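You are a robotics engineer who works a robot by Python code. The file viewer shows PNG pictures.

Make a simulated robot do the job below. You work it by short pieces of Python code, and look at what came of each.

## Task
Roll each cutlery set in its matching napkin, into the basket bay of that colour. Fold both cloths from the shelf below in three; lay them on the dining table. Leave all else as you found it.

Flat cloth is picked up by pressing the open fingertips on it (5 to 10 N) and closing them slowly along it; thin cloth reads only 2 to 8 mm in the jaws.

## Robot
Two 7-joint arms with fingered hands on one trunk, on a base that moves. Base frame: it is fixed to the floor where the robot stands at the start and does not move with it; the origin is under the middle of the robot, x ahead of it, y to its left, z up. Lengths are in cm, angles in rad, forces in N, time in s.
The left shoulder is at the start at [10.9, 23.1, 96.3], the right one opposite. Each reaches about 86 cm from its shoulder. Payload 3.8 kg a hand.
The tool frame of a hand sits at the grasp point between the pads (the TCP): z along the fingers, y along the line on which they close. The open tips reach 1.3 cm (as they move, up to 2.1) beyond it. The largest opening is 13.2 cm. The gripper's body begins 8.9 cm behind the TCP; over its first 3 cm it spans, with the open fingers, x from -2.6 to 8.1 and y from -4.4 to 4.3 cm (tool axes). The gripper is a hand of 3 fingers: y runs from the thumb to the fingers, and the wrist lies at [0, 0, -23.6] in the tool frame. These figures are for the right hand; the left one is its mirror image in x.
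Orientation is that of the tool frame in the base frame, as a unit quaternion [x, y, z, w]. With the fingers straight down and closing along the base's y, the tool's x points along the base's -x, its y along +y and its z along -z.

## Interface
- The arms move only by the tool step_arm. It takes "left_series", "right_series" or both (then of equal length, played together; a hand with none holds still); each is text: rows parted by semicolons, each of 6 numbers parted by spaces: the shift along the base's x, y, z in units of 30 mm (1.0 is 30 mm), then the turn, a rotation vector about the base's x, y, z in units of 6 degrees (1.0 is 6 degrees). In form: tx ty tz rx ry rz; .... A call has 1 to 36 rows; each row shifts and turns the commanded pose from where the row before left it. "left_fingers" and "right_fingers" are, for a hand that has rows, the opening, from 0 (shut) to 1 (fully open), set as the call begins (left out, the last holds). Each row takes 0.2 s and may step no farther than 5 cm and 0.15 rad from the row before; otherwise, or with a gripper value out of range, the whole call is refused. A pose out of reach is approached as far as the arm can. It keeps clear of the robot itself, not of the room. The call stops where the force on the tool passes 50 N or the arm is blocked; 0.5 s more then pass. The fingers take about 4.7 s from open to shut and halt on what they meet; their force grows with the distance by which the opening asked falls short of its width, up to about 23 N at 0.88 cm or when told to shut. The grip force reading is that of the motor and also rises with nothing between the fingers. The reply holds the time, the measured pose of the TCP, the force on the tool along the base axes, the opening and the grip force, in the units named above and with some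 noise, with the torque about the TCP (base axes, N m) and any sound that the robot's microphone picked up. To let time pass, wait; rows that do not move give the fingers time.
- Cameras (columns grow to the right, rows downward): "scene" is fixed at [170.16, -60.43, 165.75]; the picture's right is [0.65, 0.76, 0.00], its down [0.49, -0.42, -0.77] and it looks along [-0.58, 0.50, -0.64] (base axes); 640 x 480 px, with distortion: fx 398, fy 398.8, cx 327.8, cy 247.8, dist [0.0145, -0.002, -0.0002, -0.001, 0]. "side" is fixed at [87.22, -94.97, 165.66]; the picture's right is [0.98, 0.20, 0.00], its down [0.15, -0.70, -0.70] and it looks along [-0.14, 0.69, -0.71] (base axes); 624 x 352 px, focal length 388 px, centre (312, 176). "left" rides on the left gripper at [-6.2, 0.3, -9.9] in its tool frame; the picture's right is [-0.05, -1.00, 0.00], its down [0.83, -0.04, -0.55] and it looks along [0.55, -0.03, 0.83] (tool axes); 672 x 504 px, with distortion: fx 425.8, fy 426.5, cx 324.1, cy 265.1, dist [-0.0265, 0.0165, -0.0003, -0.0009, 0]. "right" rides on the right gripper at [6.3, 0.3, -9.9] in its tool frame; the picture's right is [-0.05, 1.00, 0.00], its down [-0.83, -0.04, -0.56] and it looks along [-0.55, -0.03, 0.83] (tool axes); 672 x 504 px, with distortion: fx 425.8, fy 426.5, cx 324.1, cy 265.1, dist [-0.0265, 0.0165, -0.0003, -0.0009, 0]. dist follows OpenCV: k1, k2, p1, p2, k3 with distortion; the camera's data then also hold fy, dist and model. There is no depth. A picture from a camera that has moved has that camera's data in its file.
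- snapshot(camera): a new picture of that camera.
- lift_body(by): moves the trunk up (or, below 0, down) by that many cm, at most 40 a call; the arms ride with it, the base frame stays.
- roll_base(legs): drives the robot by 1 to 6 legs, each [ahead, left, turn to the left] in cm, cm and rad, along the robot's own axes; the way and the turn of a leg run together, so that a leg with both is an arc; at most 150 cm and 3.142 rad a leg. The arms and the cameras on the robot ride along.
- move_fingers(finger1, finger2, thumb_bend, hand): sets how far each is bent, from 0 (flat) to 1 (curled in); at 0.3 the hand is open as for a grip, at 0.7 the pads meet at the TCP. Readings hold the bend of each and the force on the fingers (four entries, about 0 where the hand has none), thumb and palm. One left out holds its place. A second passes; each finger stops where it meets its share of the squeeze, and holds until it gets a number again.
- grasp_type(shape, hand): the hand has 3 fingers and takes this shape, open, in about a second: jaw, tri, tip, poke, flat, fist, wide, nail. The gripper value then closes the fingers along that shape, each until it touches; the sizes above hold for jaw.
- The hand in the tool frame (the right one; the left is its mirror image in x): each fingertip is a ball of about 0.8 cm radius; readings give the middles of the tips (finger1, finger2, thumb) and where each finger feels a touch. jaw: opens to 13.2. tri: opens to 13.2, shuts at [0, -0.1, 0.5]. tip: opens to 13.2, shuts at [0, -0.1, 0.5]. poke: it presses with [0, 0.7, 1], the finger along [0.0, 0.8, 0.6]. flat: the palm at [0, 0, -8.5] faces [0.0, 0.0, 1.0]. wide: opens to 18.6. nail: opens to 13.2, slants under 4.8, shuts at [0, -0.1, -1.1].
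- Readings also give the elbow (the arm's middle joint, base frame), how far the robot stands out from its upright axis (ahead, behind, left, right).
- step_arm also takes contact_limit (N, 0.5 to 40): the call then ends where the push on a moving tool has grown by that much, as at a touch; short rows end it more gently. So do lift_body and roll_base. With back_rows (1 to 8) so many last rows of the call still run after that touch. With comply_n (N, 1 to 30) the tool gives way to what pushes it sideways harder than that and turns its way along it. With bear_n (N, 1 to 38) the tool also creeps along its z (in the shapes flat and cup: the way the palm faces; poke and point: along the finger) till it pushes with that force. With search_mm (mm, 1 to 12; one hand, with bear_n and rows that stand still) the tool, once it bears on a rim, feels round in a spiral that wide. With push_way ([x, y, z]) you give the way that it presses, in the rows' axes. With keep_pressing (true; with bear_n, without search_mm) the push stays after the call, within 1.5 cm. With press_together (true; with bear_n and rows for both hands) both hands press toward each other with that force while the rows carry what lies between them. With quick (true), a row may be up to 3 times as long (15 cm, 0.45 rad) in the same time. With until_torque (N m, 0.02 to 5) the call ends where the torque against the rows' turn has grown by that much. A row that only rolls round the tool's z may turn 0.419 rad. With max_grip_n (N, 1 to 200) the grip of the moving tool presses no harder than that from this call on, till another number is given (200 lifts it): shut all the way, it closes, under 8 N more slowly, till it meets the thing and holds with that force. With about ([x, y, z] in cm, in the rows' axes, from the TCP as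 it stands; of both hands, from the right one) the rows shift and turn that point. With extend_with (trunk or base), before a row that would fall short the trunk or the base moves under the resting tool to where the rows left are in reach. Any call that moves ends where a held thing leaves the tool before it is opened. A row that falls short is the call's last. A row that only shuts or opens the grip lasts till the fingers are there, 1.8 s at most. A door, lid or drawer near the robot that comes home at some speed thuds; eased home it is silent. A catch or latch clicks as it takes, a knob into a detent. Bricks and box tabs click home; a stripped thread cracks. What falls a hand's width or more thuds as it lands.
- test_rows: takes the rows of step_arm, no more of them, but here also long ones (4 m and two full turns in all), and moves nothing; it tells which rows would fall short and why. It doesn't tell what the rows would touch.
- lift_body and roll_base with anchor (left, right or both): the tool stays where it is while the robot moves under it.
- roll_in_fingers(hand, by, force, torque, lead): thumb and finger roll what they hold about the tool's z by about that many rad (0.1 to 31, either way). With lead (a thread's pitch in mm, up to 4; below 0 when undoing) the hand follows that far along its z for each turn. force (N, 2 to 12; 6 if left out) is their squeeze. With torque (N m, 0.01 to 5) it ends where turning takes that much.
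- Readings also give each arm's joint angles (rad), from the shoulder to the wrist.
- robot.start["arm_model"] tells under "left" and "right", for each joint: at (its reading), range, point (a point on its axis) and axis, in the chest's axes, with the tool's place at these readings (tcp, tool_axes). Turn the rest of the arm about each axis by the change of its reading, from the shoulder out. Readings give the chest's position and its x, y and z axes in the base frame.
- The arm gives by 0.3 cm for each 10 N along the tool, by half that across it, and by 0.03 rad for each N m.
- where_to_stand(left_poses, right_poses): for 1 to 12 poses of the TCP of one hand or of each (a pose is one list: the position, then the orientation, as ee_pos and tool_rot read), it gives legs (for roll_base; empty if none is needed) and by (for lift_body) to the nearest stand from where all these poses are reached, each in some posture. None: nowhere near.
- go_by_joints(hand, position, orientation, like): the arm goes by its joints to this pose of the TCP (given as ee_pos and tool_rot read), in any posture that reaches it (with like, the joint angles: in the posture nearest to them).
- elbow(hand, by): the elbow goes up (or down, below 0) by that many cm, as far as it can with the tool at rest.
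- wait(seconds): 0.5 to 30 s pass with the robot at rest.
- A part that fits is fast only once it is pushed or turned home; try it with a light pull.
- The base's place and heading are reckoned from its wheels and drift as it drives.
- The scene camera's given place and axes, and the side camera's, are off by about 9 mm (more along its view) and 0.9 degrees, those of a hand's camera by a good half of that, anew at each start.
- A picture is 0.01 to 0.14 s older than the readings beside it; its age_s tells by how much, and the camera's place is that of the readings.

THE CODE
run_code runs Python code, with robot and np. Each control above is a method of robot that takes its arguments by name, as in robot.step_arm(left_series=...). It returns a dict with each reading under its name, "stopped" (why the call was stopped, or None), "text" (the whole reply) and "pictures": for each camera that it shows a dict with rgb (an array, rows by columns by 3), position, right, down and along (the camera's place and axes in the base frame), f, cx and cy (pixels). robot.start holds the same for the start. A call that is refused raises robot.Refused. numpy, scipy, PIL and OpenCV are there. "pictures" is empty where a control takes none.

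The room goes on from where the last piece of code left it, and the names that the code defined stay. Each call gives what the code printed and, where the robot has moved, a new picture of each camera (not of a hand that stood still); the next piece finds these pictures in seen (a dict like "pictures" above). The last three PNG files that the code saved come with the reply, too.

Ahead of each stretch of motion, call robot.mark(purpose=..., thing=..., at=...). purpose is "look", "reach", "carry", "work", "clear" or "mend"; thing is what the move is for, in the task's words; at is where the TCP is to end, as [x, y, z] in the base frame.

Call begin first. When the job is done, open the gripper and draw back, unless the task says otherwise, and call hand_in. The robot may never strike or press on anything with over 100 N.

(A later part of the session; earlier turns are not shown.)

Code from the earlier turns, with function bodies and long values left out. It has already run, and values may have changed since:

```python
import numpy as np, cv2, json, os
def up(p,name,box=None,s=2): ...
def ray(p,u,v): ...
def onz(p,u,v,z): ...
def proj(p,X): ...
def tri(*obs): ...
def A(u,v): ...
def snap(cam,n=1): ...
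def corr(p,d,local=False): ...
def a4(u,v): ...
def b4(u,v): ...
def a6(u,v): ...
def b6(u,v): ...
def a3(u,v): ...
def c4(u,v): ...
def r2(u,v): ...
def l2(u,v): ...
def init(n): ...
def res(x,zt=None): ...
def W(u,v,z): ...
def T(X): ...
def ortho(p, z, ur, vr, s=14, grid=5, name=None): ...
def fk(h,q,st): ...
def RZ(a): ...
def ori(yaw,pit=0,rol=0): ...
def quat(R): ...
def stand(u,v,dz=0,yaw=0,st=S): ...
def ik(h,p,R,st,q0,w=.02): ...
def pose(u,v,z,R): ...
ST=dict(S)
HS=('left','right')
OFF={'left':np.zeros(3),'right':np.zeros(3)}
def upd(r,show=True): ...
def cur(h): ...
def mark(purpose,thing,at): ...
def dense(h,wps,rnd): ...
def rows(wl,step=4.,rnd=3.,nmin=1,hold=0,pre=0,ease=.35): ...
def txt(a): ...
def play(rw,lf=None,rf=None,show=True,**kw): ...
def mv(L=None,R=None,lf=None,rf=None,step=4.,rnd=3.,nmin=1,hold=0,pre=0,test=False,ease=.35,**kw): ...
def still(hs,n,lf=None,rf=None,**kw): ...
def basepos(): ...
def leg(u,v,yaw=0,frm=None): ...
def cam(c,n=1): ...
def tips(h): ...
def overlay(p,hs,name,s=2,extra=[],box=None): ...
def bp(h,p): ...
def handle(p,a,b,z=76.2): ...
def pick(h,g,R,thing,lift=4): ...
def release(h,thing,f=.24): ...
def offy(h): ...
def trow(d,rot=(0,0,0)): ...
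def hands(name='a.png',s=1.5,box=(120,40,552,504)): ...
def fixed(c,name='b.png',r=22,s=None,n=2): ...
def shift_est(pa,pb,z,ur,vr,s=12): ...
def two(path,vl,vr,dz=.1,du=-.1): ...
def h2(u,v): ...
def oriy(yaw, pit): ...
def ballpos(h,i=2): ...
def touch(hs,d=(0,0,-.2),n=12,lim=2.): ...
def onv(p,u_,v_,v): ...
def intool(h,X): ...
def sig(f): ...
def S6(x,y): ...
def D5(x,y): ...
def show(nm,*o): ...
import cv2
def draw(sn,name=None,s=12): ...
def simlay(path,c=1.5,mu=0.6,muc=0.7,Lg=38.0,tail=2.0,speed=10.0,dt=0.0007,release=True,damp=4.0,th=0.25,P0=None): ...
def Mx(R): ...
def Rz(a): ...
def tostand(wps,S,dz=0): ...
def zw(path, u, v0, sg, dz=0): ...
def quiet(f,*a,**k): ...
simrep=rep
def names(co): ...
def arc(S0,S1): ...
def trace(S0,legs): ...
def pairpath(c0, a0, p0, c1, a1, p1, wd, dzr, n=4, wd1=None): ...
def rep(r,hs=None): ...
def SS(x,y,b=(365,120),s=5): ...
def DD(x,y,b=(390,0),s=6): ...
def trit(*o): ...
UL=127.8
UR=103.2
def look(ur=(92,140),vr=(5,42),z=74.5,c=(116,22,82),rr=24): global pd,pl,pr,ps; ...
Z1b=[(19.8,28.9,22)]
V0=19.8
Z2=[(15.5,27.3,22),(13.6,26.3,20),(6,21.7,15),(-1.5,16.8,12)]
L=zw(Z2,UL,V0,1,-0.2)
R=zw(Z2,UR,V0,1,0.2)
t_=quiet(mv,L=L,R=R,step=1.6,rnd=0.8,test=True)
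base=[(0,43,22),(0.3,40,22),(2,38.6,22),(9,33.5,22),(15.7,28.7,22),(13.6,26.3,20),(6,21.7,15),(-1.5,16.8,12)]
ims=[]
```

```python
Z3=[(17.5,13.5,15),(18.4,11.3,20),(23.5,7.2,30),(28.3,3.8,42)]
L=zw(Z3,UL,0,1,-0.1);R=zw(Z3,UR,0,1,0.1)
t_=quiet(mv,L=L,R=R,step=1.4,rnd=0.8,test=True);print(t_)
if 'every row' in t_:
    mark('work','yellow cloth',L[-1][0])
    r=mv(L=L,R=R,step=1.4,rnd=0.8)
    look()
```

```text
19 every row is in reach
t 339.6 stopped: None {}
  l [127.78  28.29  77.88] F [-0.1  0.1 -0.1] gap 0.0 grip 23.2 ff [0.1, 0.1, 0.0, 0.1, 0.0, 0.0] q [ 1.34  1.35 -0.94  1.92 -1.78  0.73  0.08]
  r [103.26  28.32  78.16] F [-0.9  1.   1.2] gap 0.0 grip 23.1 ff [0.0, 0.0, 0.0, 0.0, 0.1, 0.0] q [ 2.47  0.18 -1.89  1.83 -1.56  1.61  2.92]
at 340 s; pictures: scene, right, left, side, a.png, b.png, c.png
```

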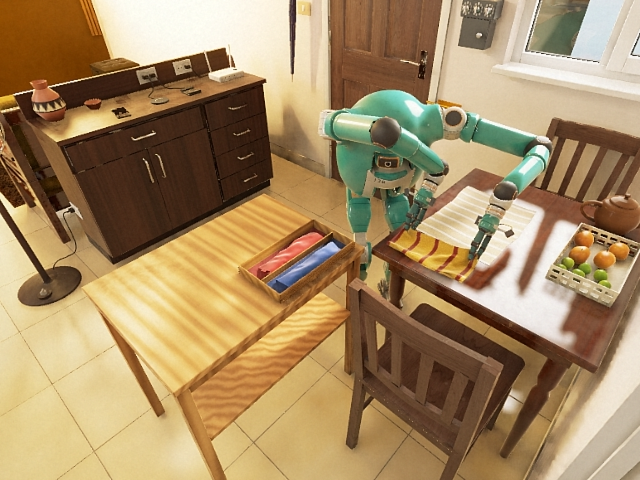

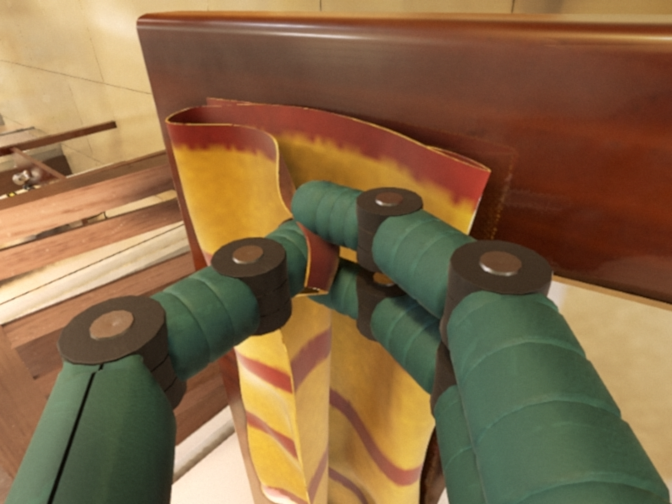

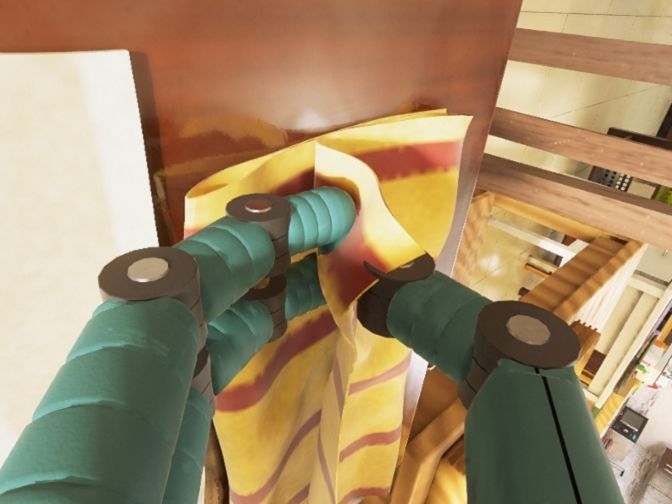

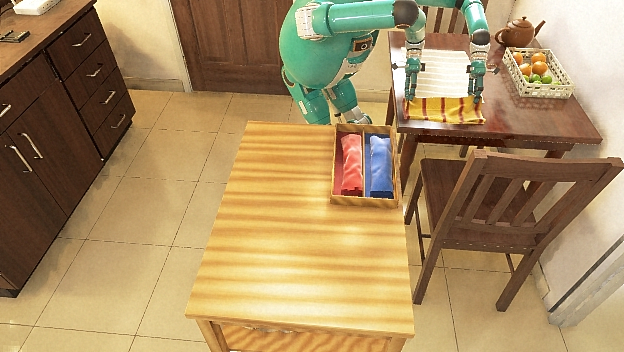

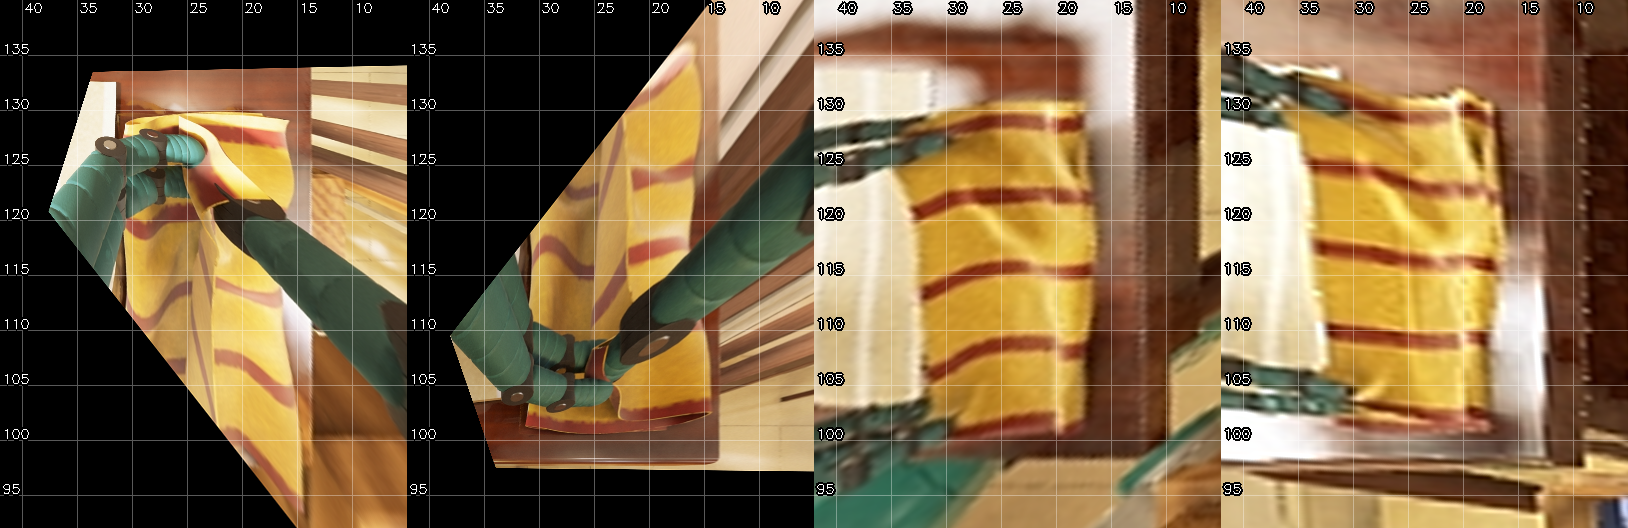

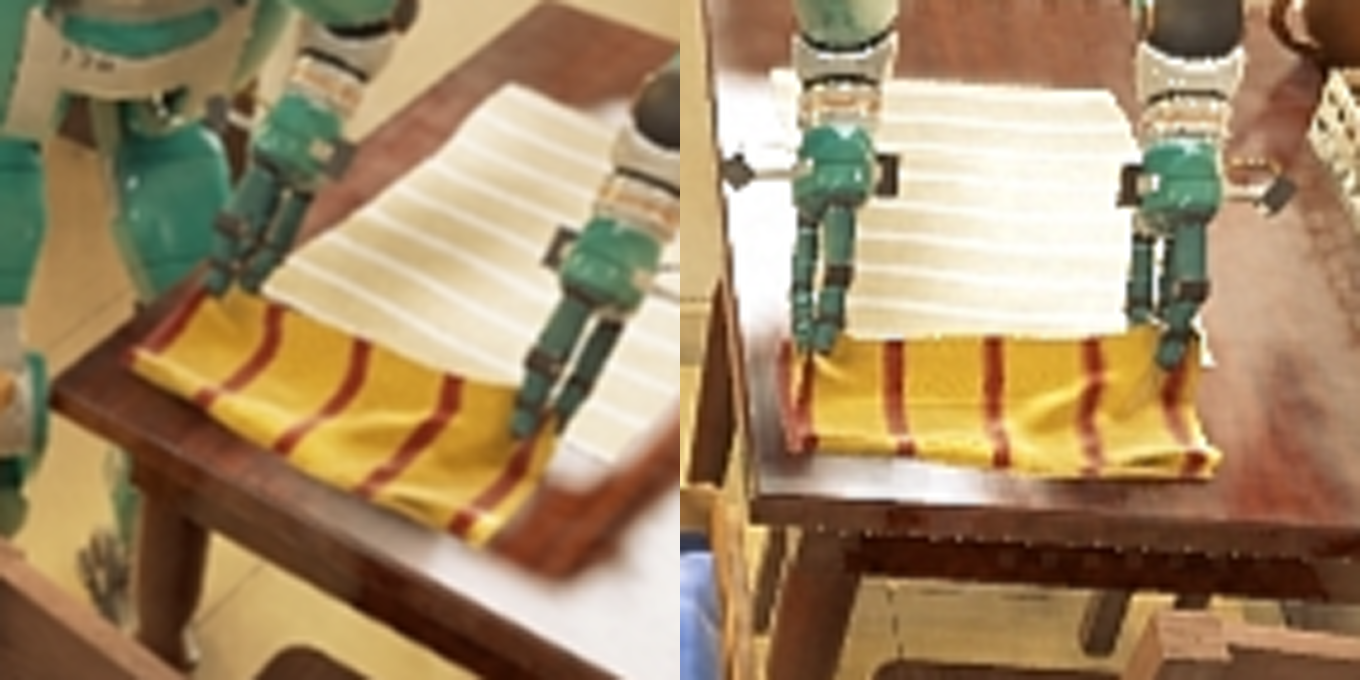

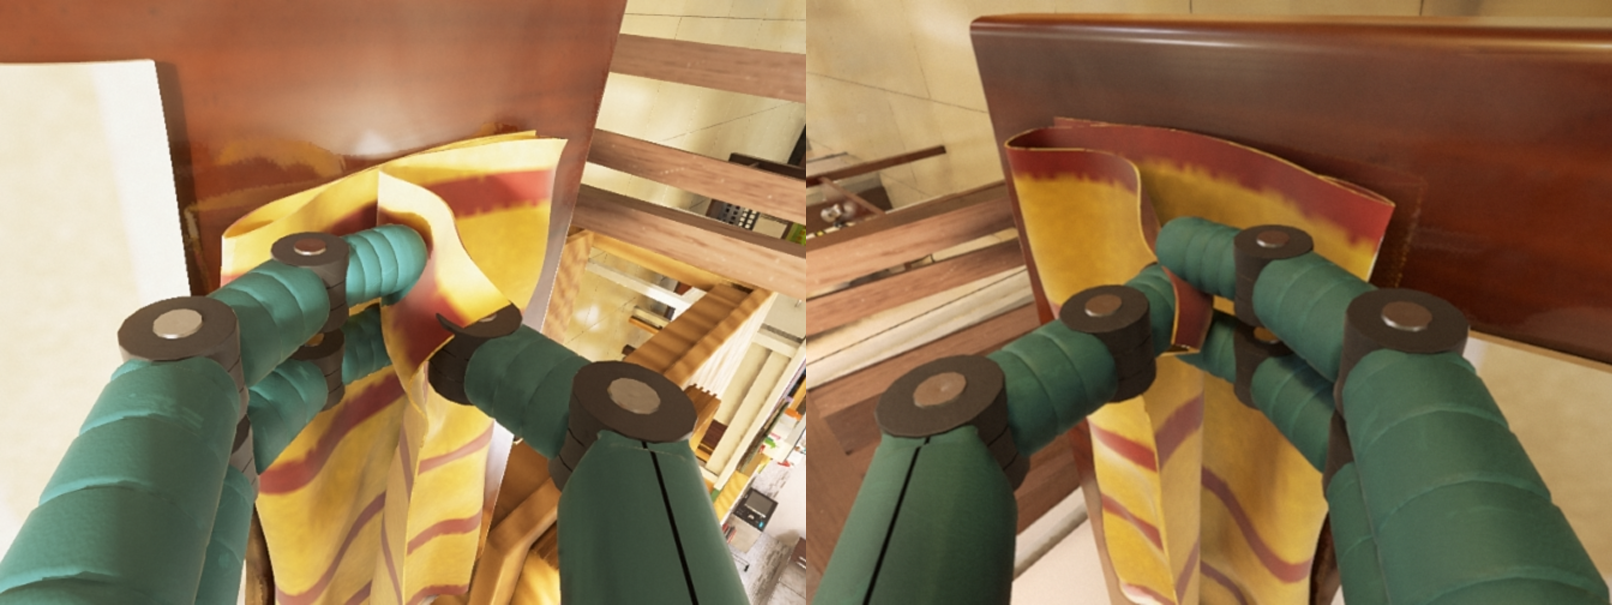

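```python
Z4=[(29.2,3.5,45),(33,3.8,45),(36,6,42),(36,14,30)]
L=zw(Z4,UL,0,1,-0.1);R=zw(Z4,UR,0,1,0.1)
print(quiet(mv,L=L,R=R,step=2,rnd=0.8,test=True))
```

```text
12 every row is in reach
at 340 s; pictures: scene, side
```

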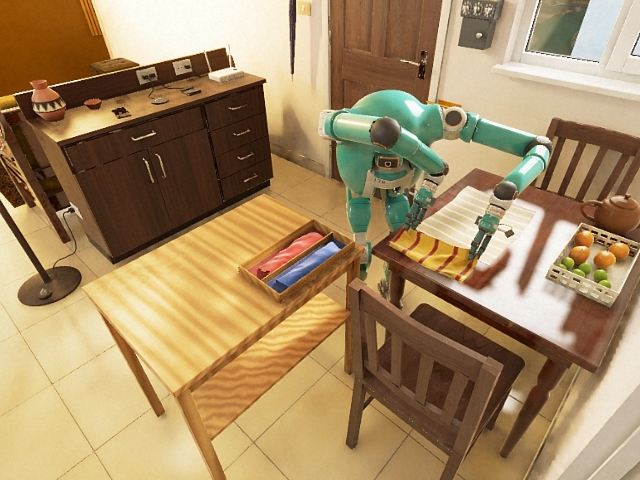

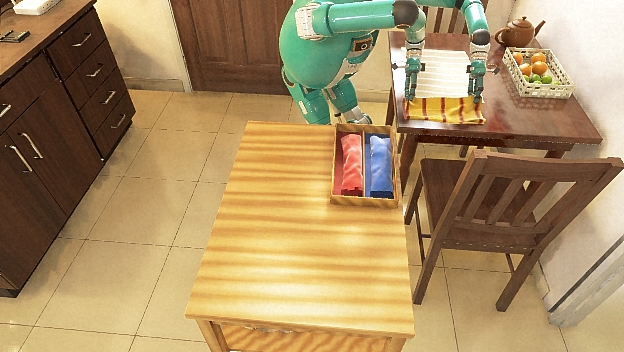

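```python
Z4=[(29.3,3.9,45),(33,4.4,45),(35.5,6,42),(36,12,32)]
L=zw(Z4,UL,0,1,-0.1);R=zw(Z4,UR,0,1,0.1)
mark('clear','yellow cloth',L[-1][0])
r=mv(L=L,R=R,lf=0.16,rf=0.16,step=1.3,rnd=0.8,pre=3)
look(z=75)
```

```text
t 344.4 stopped: None {}
  l [127.75  35.98  86.12] F [0.2 0.2 0.1] gap 2.16 grip 0.0 ff [0.0, 0.0, 0.0, 0.0, 0.0, 0.0] q [ 1.43  1.61 -0.85  2.06 -1.49  0.98  0.01]
  r [103.08  35.98  86.33] F [-1.3  0.9  0.7] gap 2.11 grip 0.1 ff [0.0, 0.1, 0.0, 0.0, 0.1, 0.0] q [ 2.57  0.22 -1.62  1.81 -1.37  1.68  2.88]
at 344 s; pictures: scene, right, left, side, a.png, b.png, c.png
```

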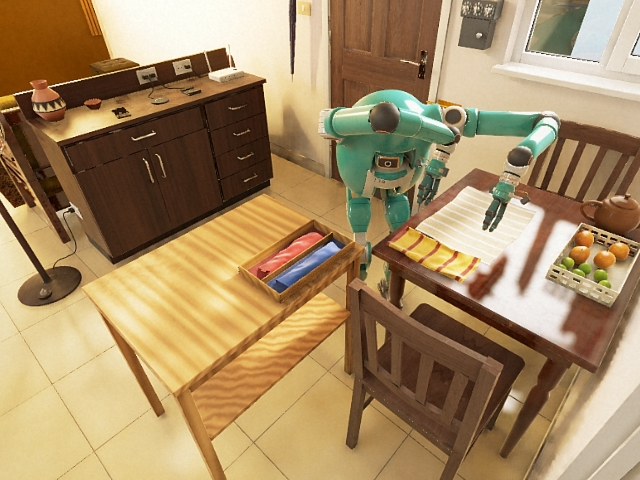

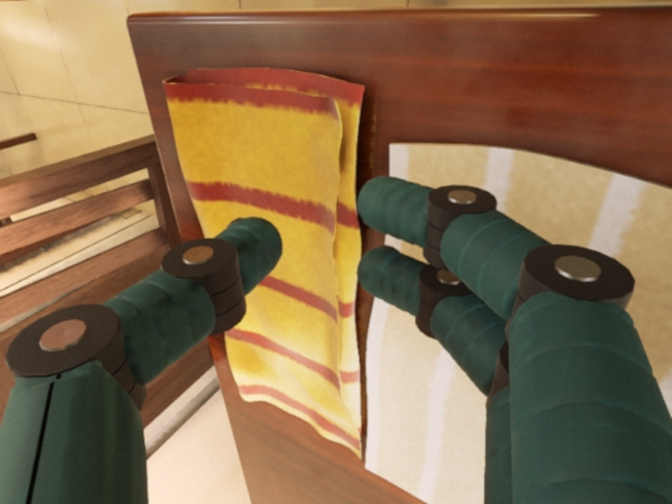

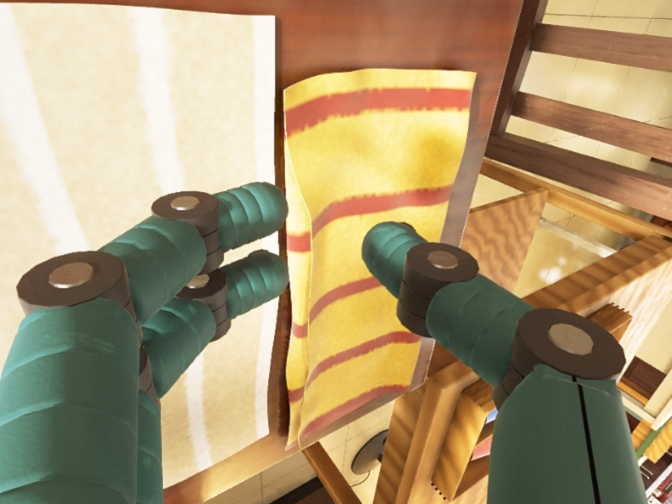

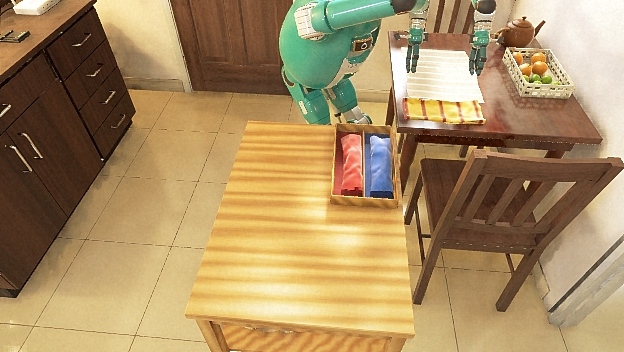

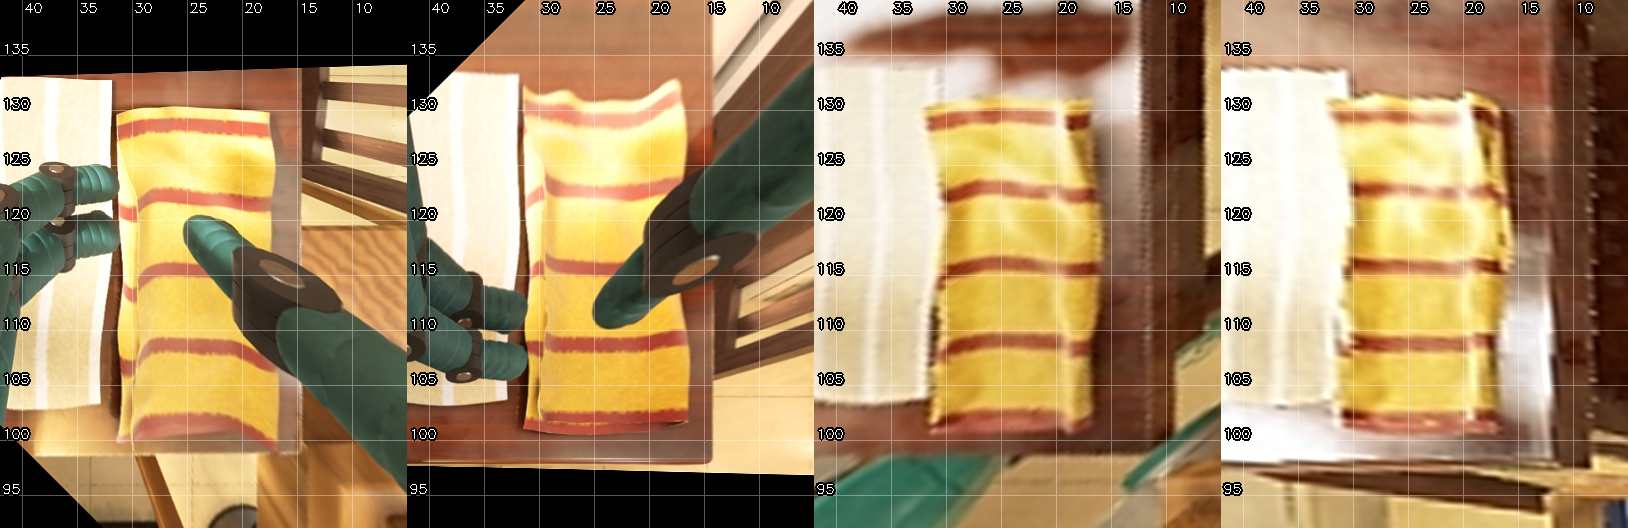

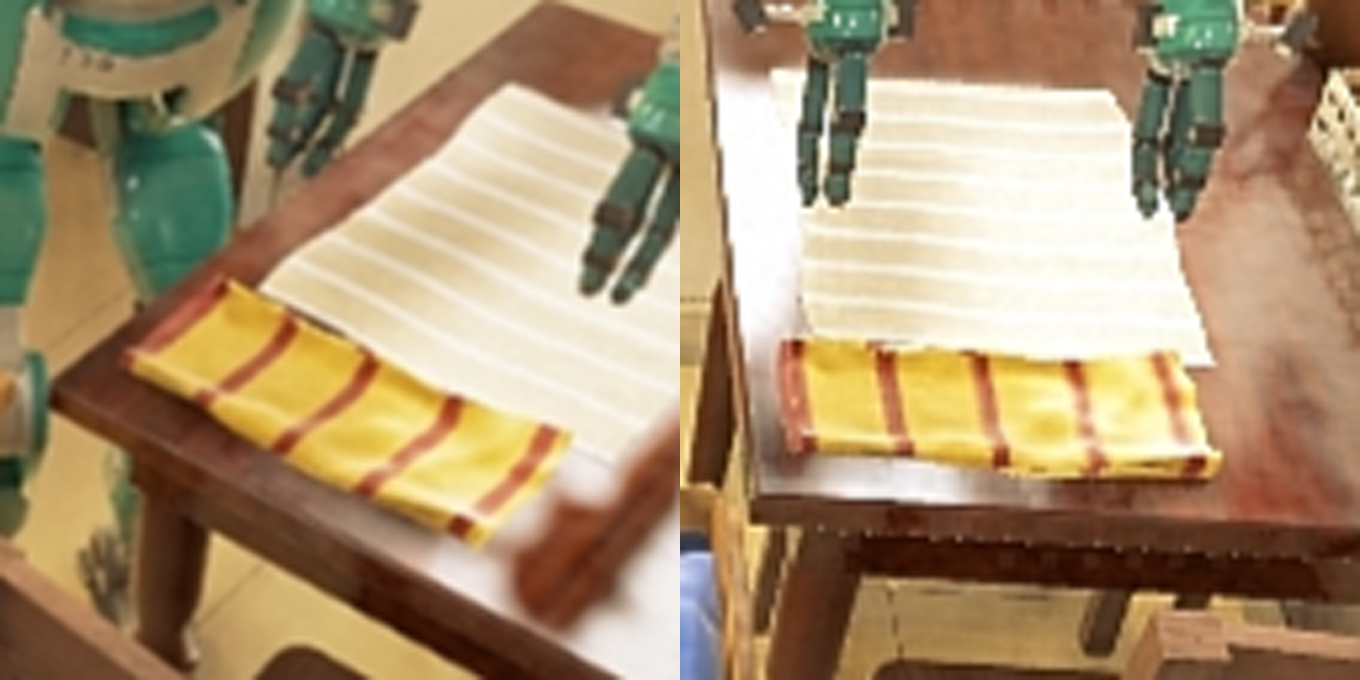

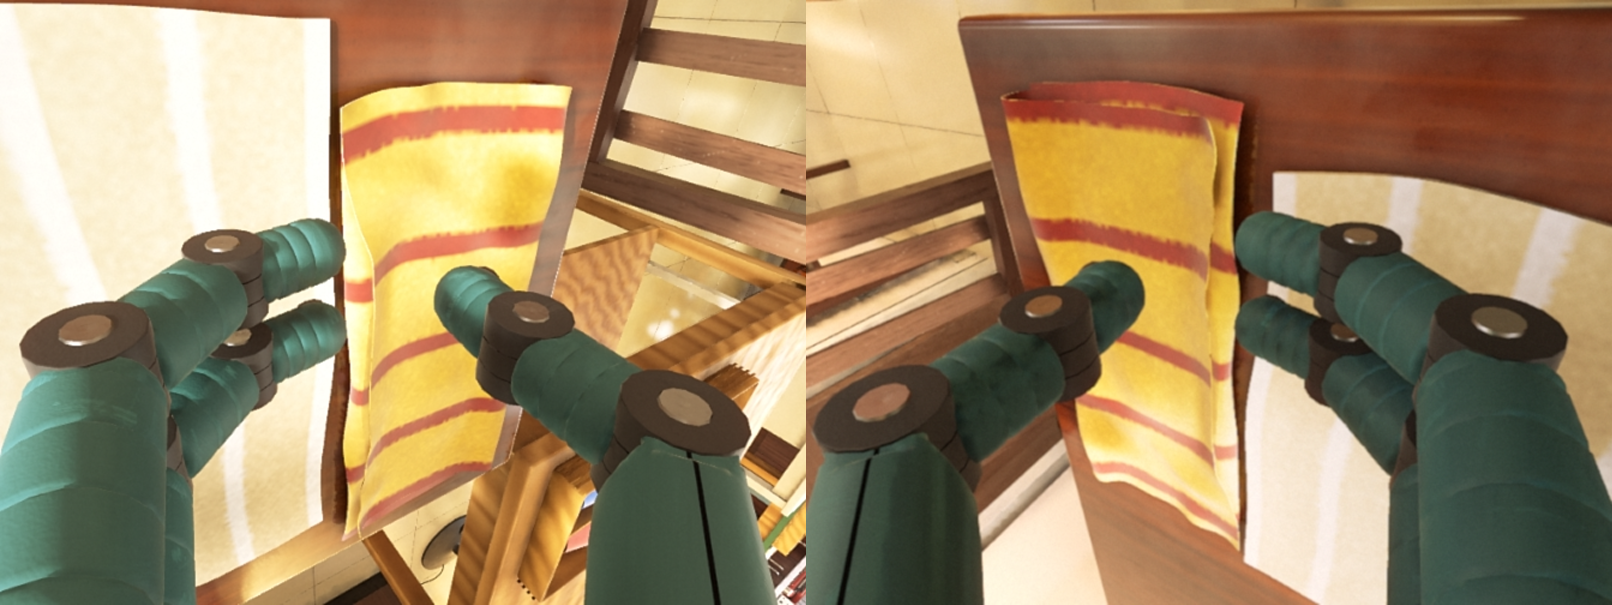

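```python
ps=cam('scene',2)
for nm,px in dict(c=(49,285),l=(17,295),r=(81,277),n=(45,306),f=(55,266),cab=(112,262)).items():
    print(nm,np.round(T(onz(ps,*px,1.5)),1))
print(basepos(),cur('left')[0],cur('right')[0])
ortho(ps,0,(-90,100),(-130,130),s=4,grid=10,name='a.png');
```

```text
c [-72.  -66.8   1.5]
l [-76.8 -81.9   1.5]
r [-65.  -51.6   1.5]
n [-56.  -74.4   1.5]
f [-87.  -58.2   1.5]
cab [-64.6 -33.1   1.5]
(array([75.86, 52.34]), np.float64(-42.11)) [127.7499839   35.98420663  86.12      ] [103.08282963  35.98373733  86.33      ]
at 344 s; pictures: a.png
```

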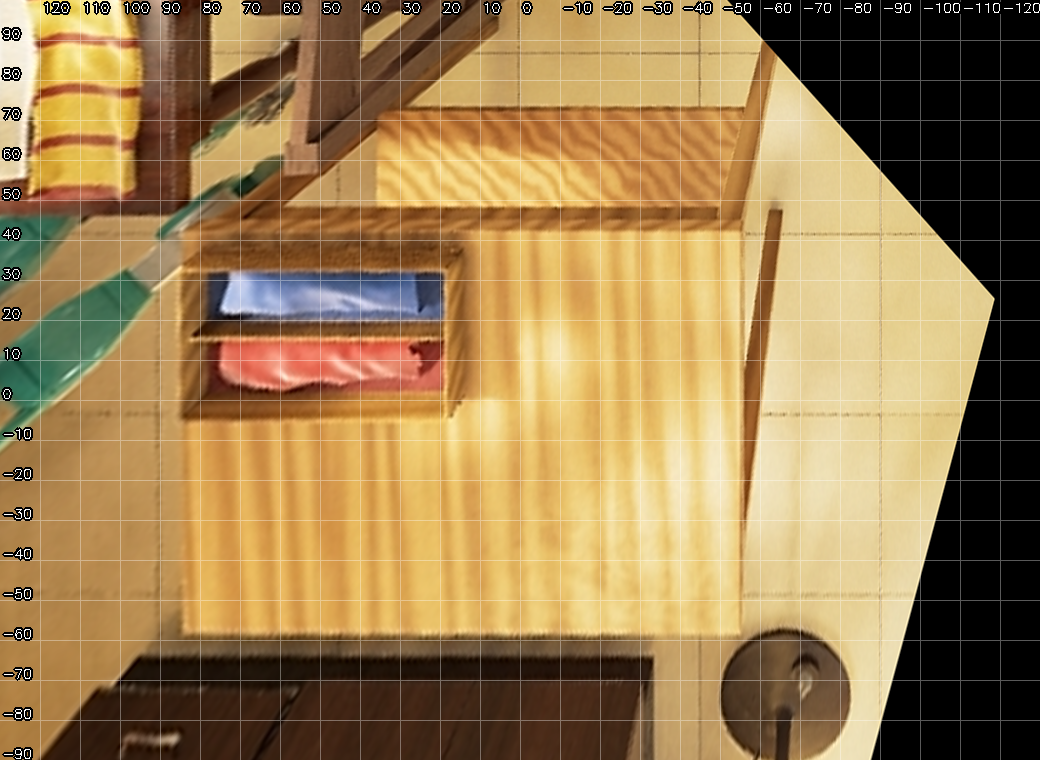

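```python
mark('reach','green cloth',(34,-33,88))
L=[((115.2,31.4,89),oriy(-42,10))];R=[((99.6,14.2,89),oriy(-42,10))]
t_=quiet(mv,L=L,R=R,step=4,test=True);print(t_)
B,yb=basepos();S0=(B[0],B[1],yb)
legs=[arc(S0,(14,41,-0.5)),arc((14,41,-0.5),(-12,-45,-0.5))]
print(legs,trace(S0,legs))
```

```text
10 every row is in reach
[[-54.7, -33.8, 0.726], [-25.2, -86.2, 0.0]] [[63.0, 54.0, -34.0], [50.0, 53.0, -25.0], [38.0, 51.0, -17.0], [25.0, 47.0, -9.0], [14.0, 41.0, -1.0], [9.0, 24.0, -1.0], [4.0, 7.0, -1.0], [-2.0, -11.0, -1.0], [-7.0, -28.0, -1.0], [-12.0, -45.0, -1.0]]
at 344 s; pictures: scene, side
```

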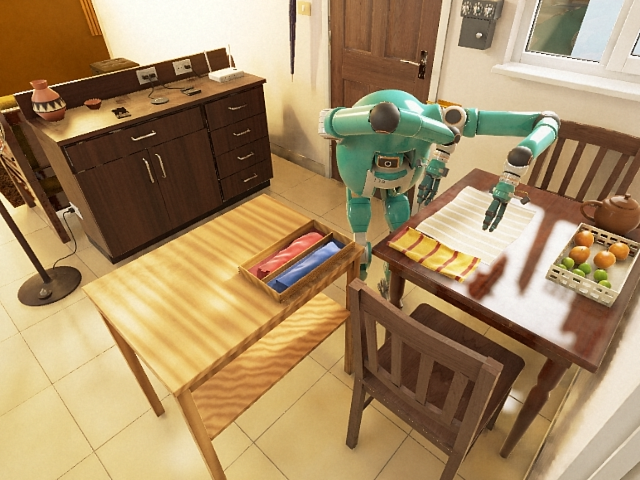

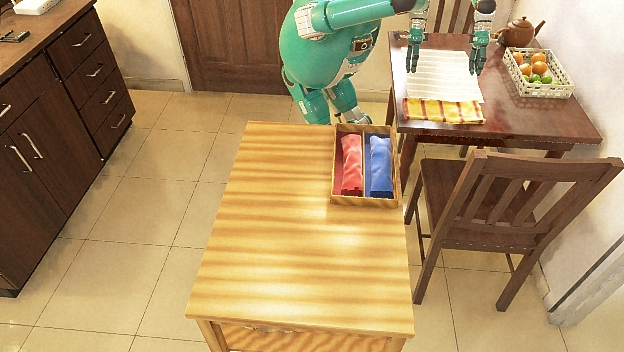

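```python
r=mv(L=L,R=R,lf=0.55,rf=0.55,step=4)
r=robot.roll_base(legs=legs);upd(r)
print(basepos())
ps=cam('scene',2);pd=cam('side',2);pl=cam('left');pr=cam('right')
a=ortho(pl,75.3,(20,70),(-85,-10),s=10,grid=5,name='a.png')
b=ortho(pr,75.3,(20,70),(-85,-10),s=10,grid=5,name='b.png')
```

```text
t 346.9 stopped: None {}
  l [115.23  31.41  89.  ] F [0.1 0.4 0.1] gap 7.26 grip 0.0 ff [0.0, 0.0, 0.0, 0.0, 0.0, 0.1] q [ 1.89  1.05 -1.    2.08 -1.61  1.74  1.44]
  r [99.73 14.22 89.02] F [-0.9  0.2  0.6] gap 7.26 grip 0.0 ff [0.1, 0.0, 0.0, 0.0, 0.1, 0.0] q [ 2.31  1.17 -1.54  2.09 -1.45  1.39  1.41]
t 358.1 stopped: None {}
  l [ 29.54 -34.59  89.01] F [-0.2  0.2  0.2] gap 7.26 grip 0.1 ff [0.0, 0.1, 0.0, 0.1, 0.0, 0.0] q [ 1.88  1.05 -0.99  2.08 -1.61  1.74  1.43]
  r [ 28.54 -57.74  88.99] F [-0.9 -0.5  0.5] gap 7.26 grip 0.0 ff [0.1, 0.0, 0.1, 0.0, 0.0, 0.0] q [ 2.31  1.17 -1.54  2.09 -1.45  1.39  1.41]
(array([-15.02, -45.61]), np.float64(-2.34))
at 358 s; pictures: scene, right, left, side, a.png, b.png
```

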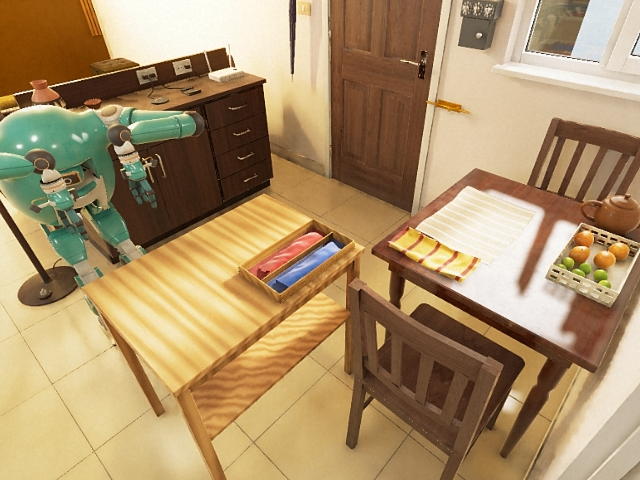

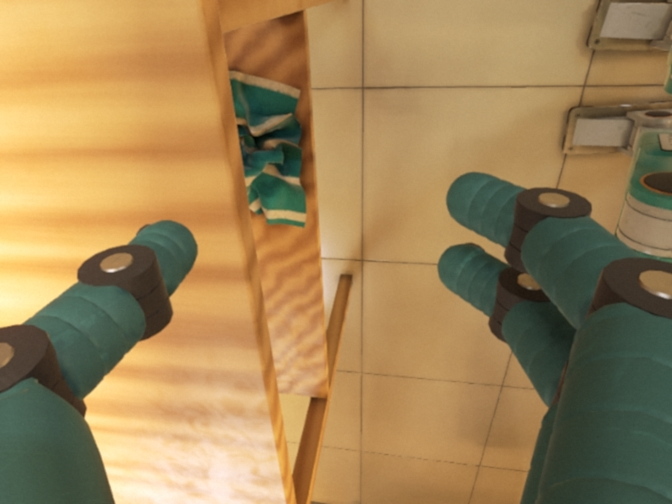

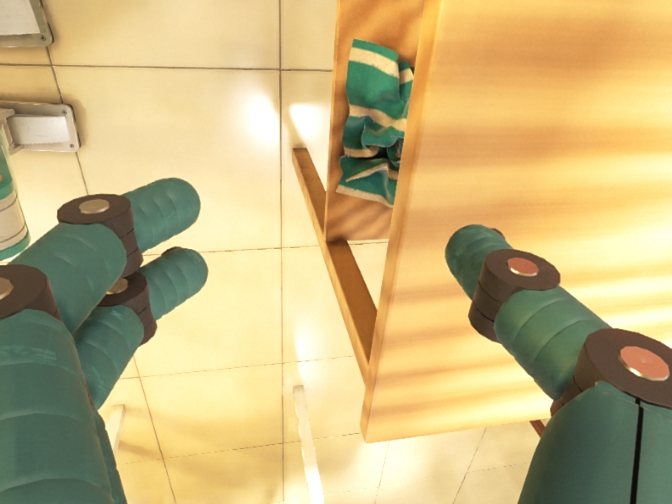

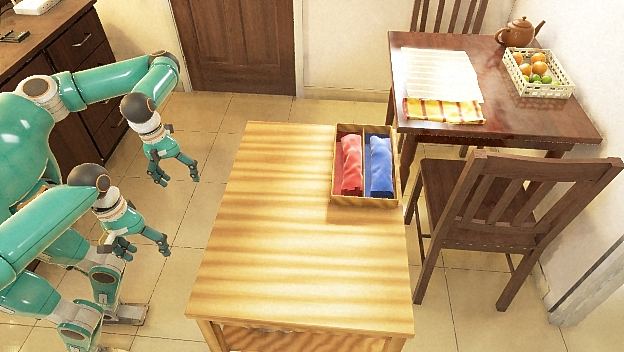

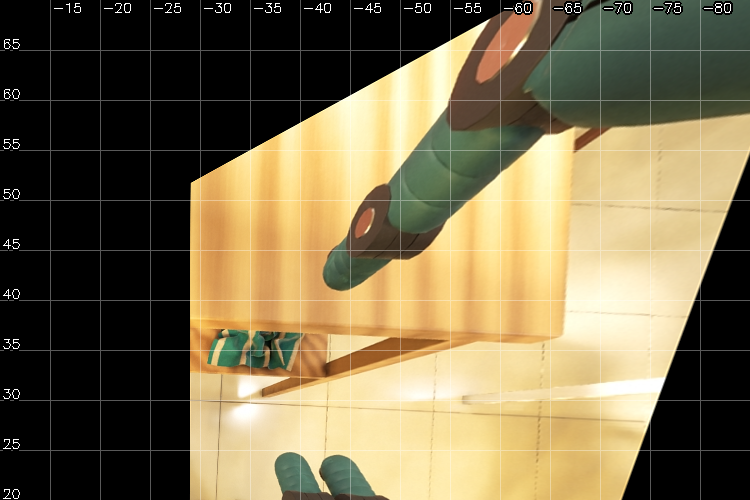

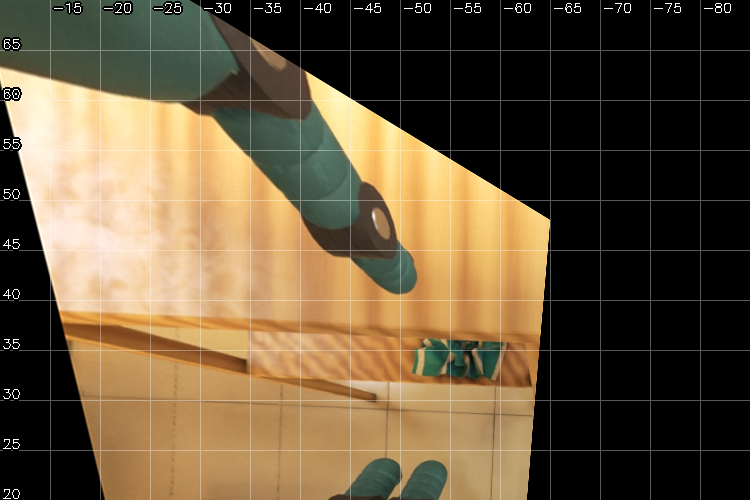

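```python
for h in HS: OFF[h]=np.array([-1.05,-2.35,0.])
pl=cam('left',3);pr=cam('right',3)
up(pl,'a.png',(300,10,460,260),4)
up(pr,'b.png',(200,0,360,250),4)
from PIL import Image
ortho(pl,44.2,(38,62),(-68,-25),s=20,grid=5,name='t1.png');ortho(pr,44.2,(38,62),(-68,-25),s=20,grid=5,name='t2.png')
Image.fromarray(np.vstack([np.array(Image.open(n).convert('RGB')) for n in('t1.png','t2.png')])).save('c.png')
A=np.hstack([np.array(Image.open(n).convert('RGB')) for n in('a.png','b.png')]);Image.fromarray(A).save('a.png')
Image.open('c.png').save('b.png');Image.open('a.png').save('a.png')
```

```text
at 358 s; pictures: c.png, b.png, a.png
```

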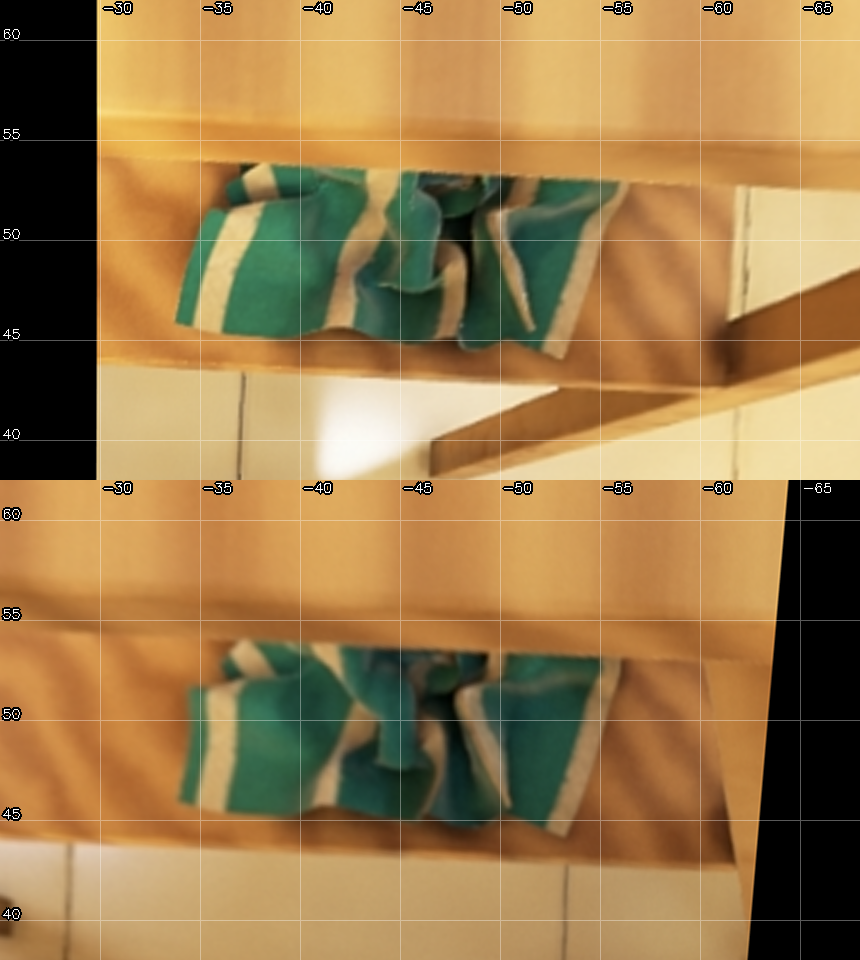

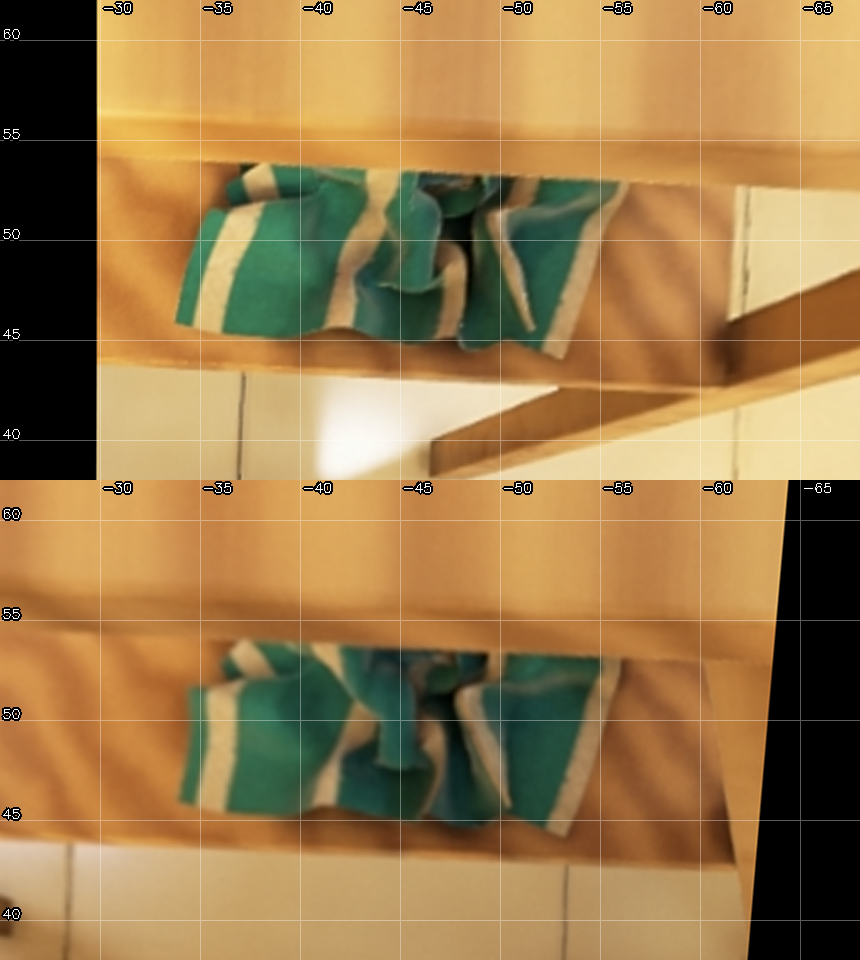

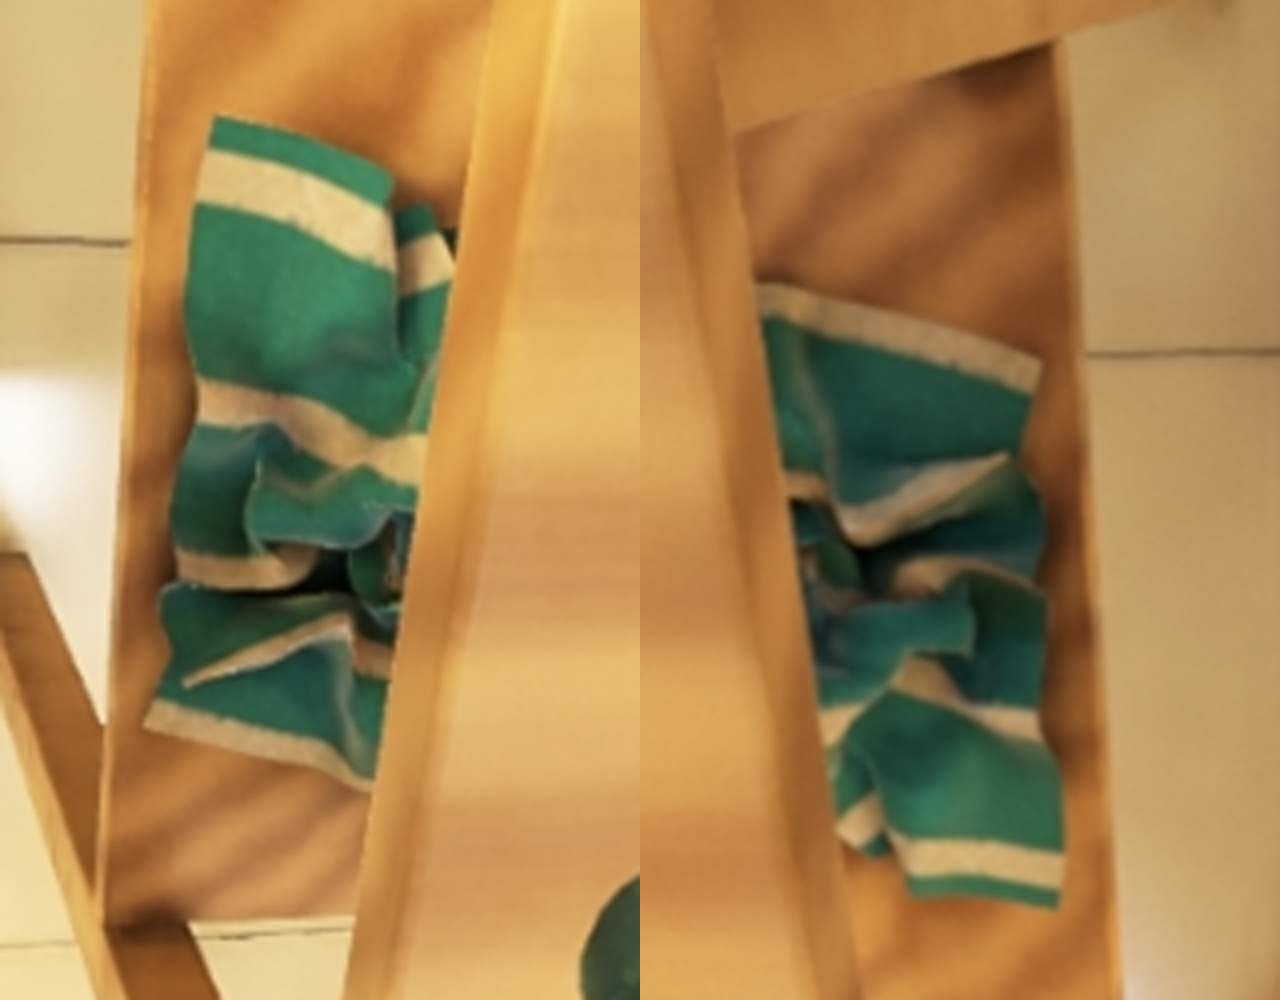

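```python
mark('reach','green cloth',(32.5,-35.5,54))
L=[((32.5,-35.3,76),oriy(-3,25))];R=[((31.7,-53.5,76),oriy(-3,25))]
t_=quiet(mv,L=L,R=R,step=4,test=True);print(t_)
if 'every row' in t_:
    r=mv(L=L,R=R,step=4)
    r=robot.lift_body(by=-22);upd(r)
    print(ST['trunk travel left (down, up)'],ST['chest position'])
    for h in HS: print(h,[np.round(intool(h,x),2) for x in tips(h)] if False else [np.round(ballpos(h,i),2) for i in range(3)])
    hands('a.png',1.3,(0,0,672,504))
```

```text
5 every row is in reach
t 359.6 stopped: None {}
  l [ 32.44 -35.33  75.98] F [-0.1  0.2  0.1] gap 7.26 grip 0.1 ff [0.0, 0.0, 0.1, 0.0, 0.0, 0.1] q [ 1.63  0.98 -1.22  2.31 -2.24  1.62  1.67]
  r [ 31.69 -53.51  76.01] F [-0.8 -0.6  0.8] gap 7.26 grip 0.1 ff [0.0, 0.0, 0.1, 0.2, 0.0, 0.0] q [ 2.1   0.94 -1.72  2.28 -2.13  1.33  1.94]
t 362.8 stopped: None {}
  l [ 32.47 -35.31  54.07] F [-0.2  0.1  0.3] gap 7.26 grip 0.0 ff [0.0, 0.0, 0.0, 0.0, 0.1, 0.0] q [ 1.49  0.84 -0.85  2.46 -2.41  2.01  1.53]
  r [ 31.69 -53.56  54.09] F [-1.2 -0.5  0.6] gap 7.26 grip 0.1 ff [0.0, 0.0, 0.0, 0.0, 0.1, 0.0] q [ 1.67  0.86 -1.04  2.43 -2.34  1.94  1.71]
[-12.4, 35.7] [0.25, -46.56, 82.59]
left [array([ 28.76, -33.93,  51.76]), array([ 28.61, -36.36,  51.73]), array([ 36.83, -35.57,  55.69])]
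right [array([ 27.88, -54.48,  51.78]), array([ 28.02, -52.18,  51.84]), array([ 35.89, -53.7 ,  55.58])]
at 363 s; pictures: scene, right, left, side, a.png
```

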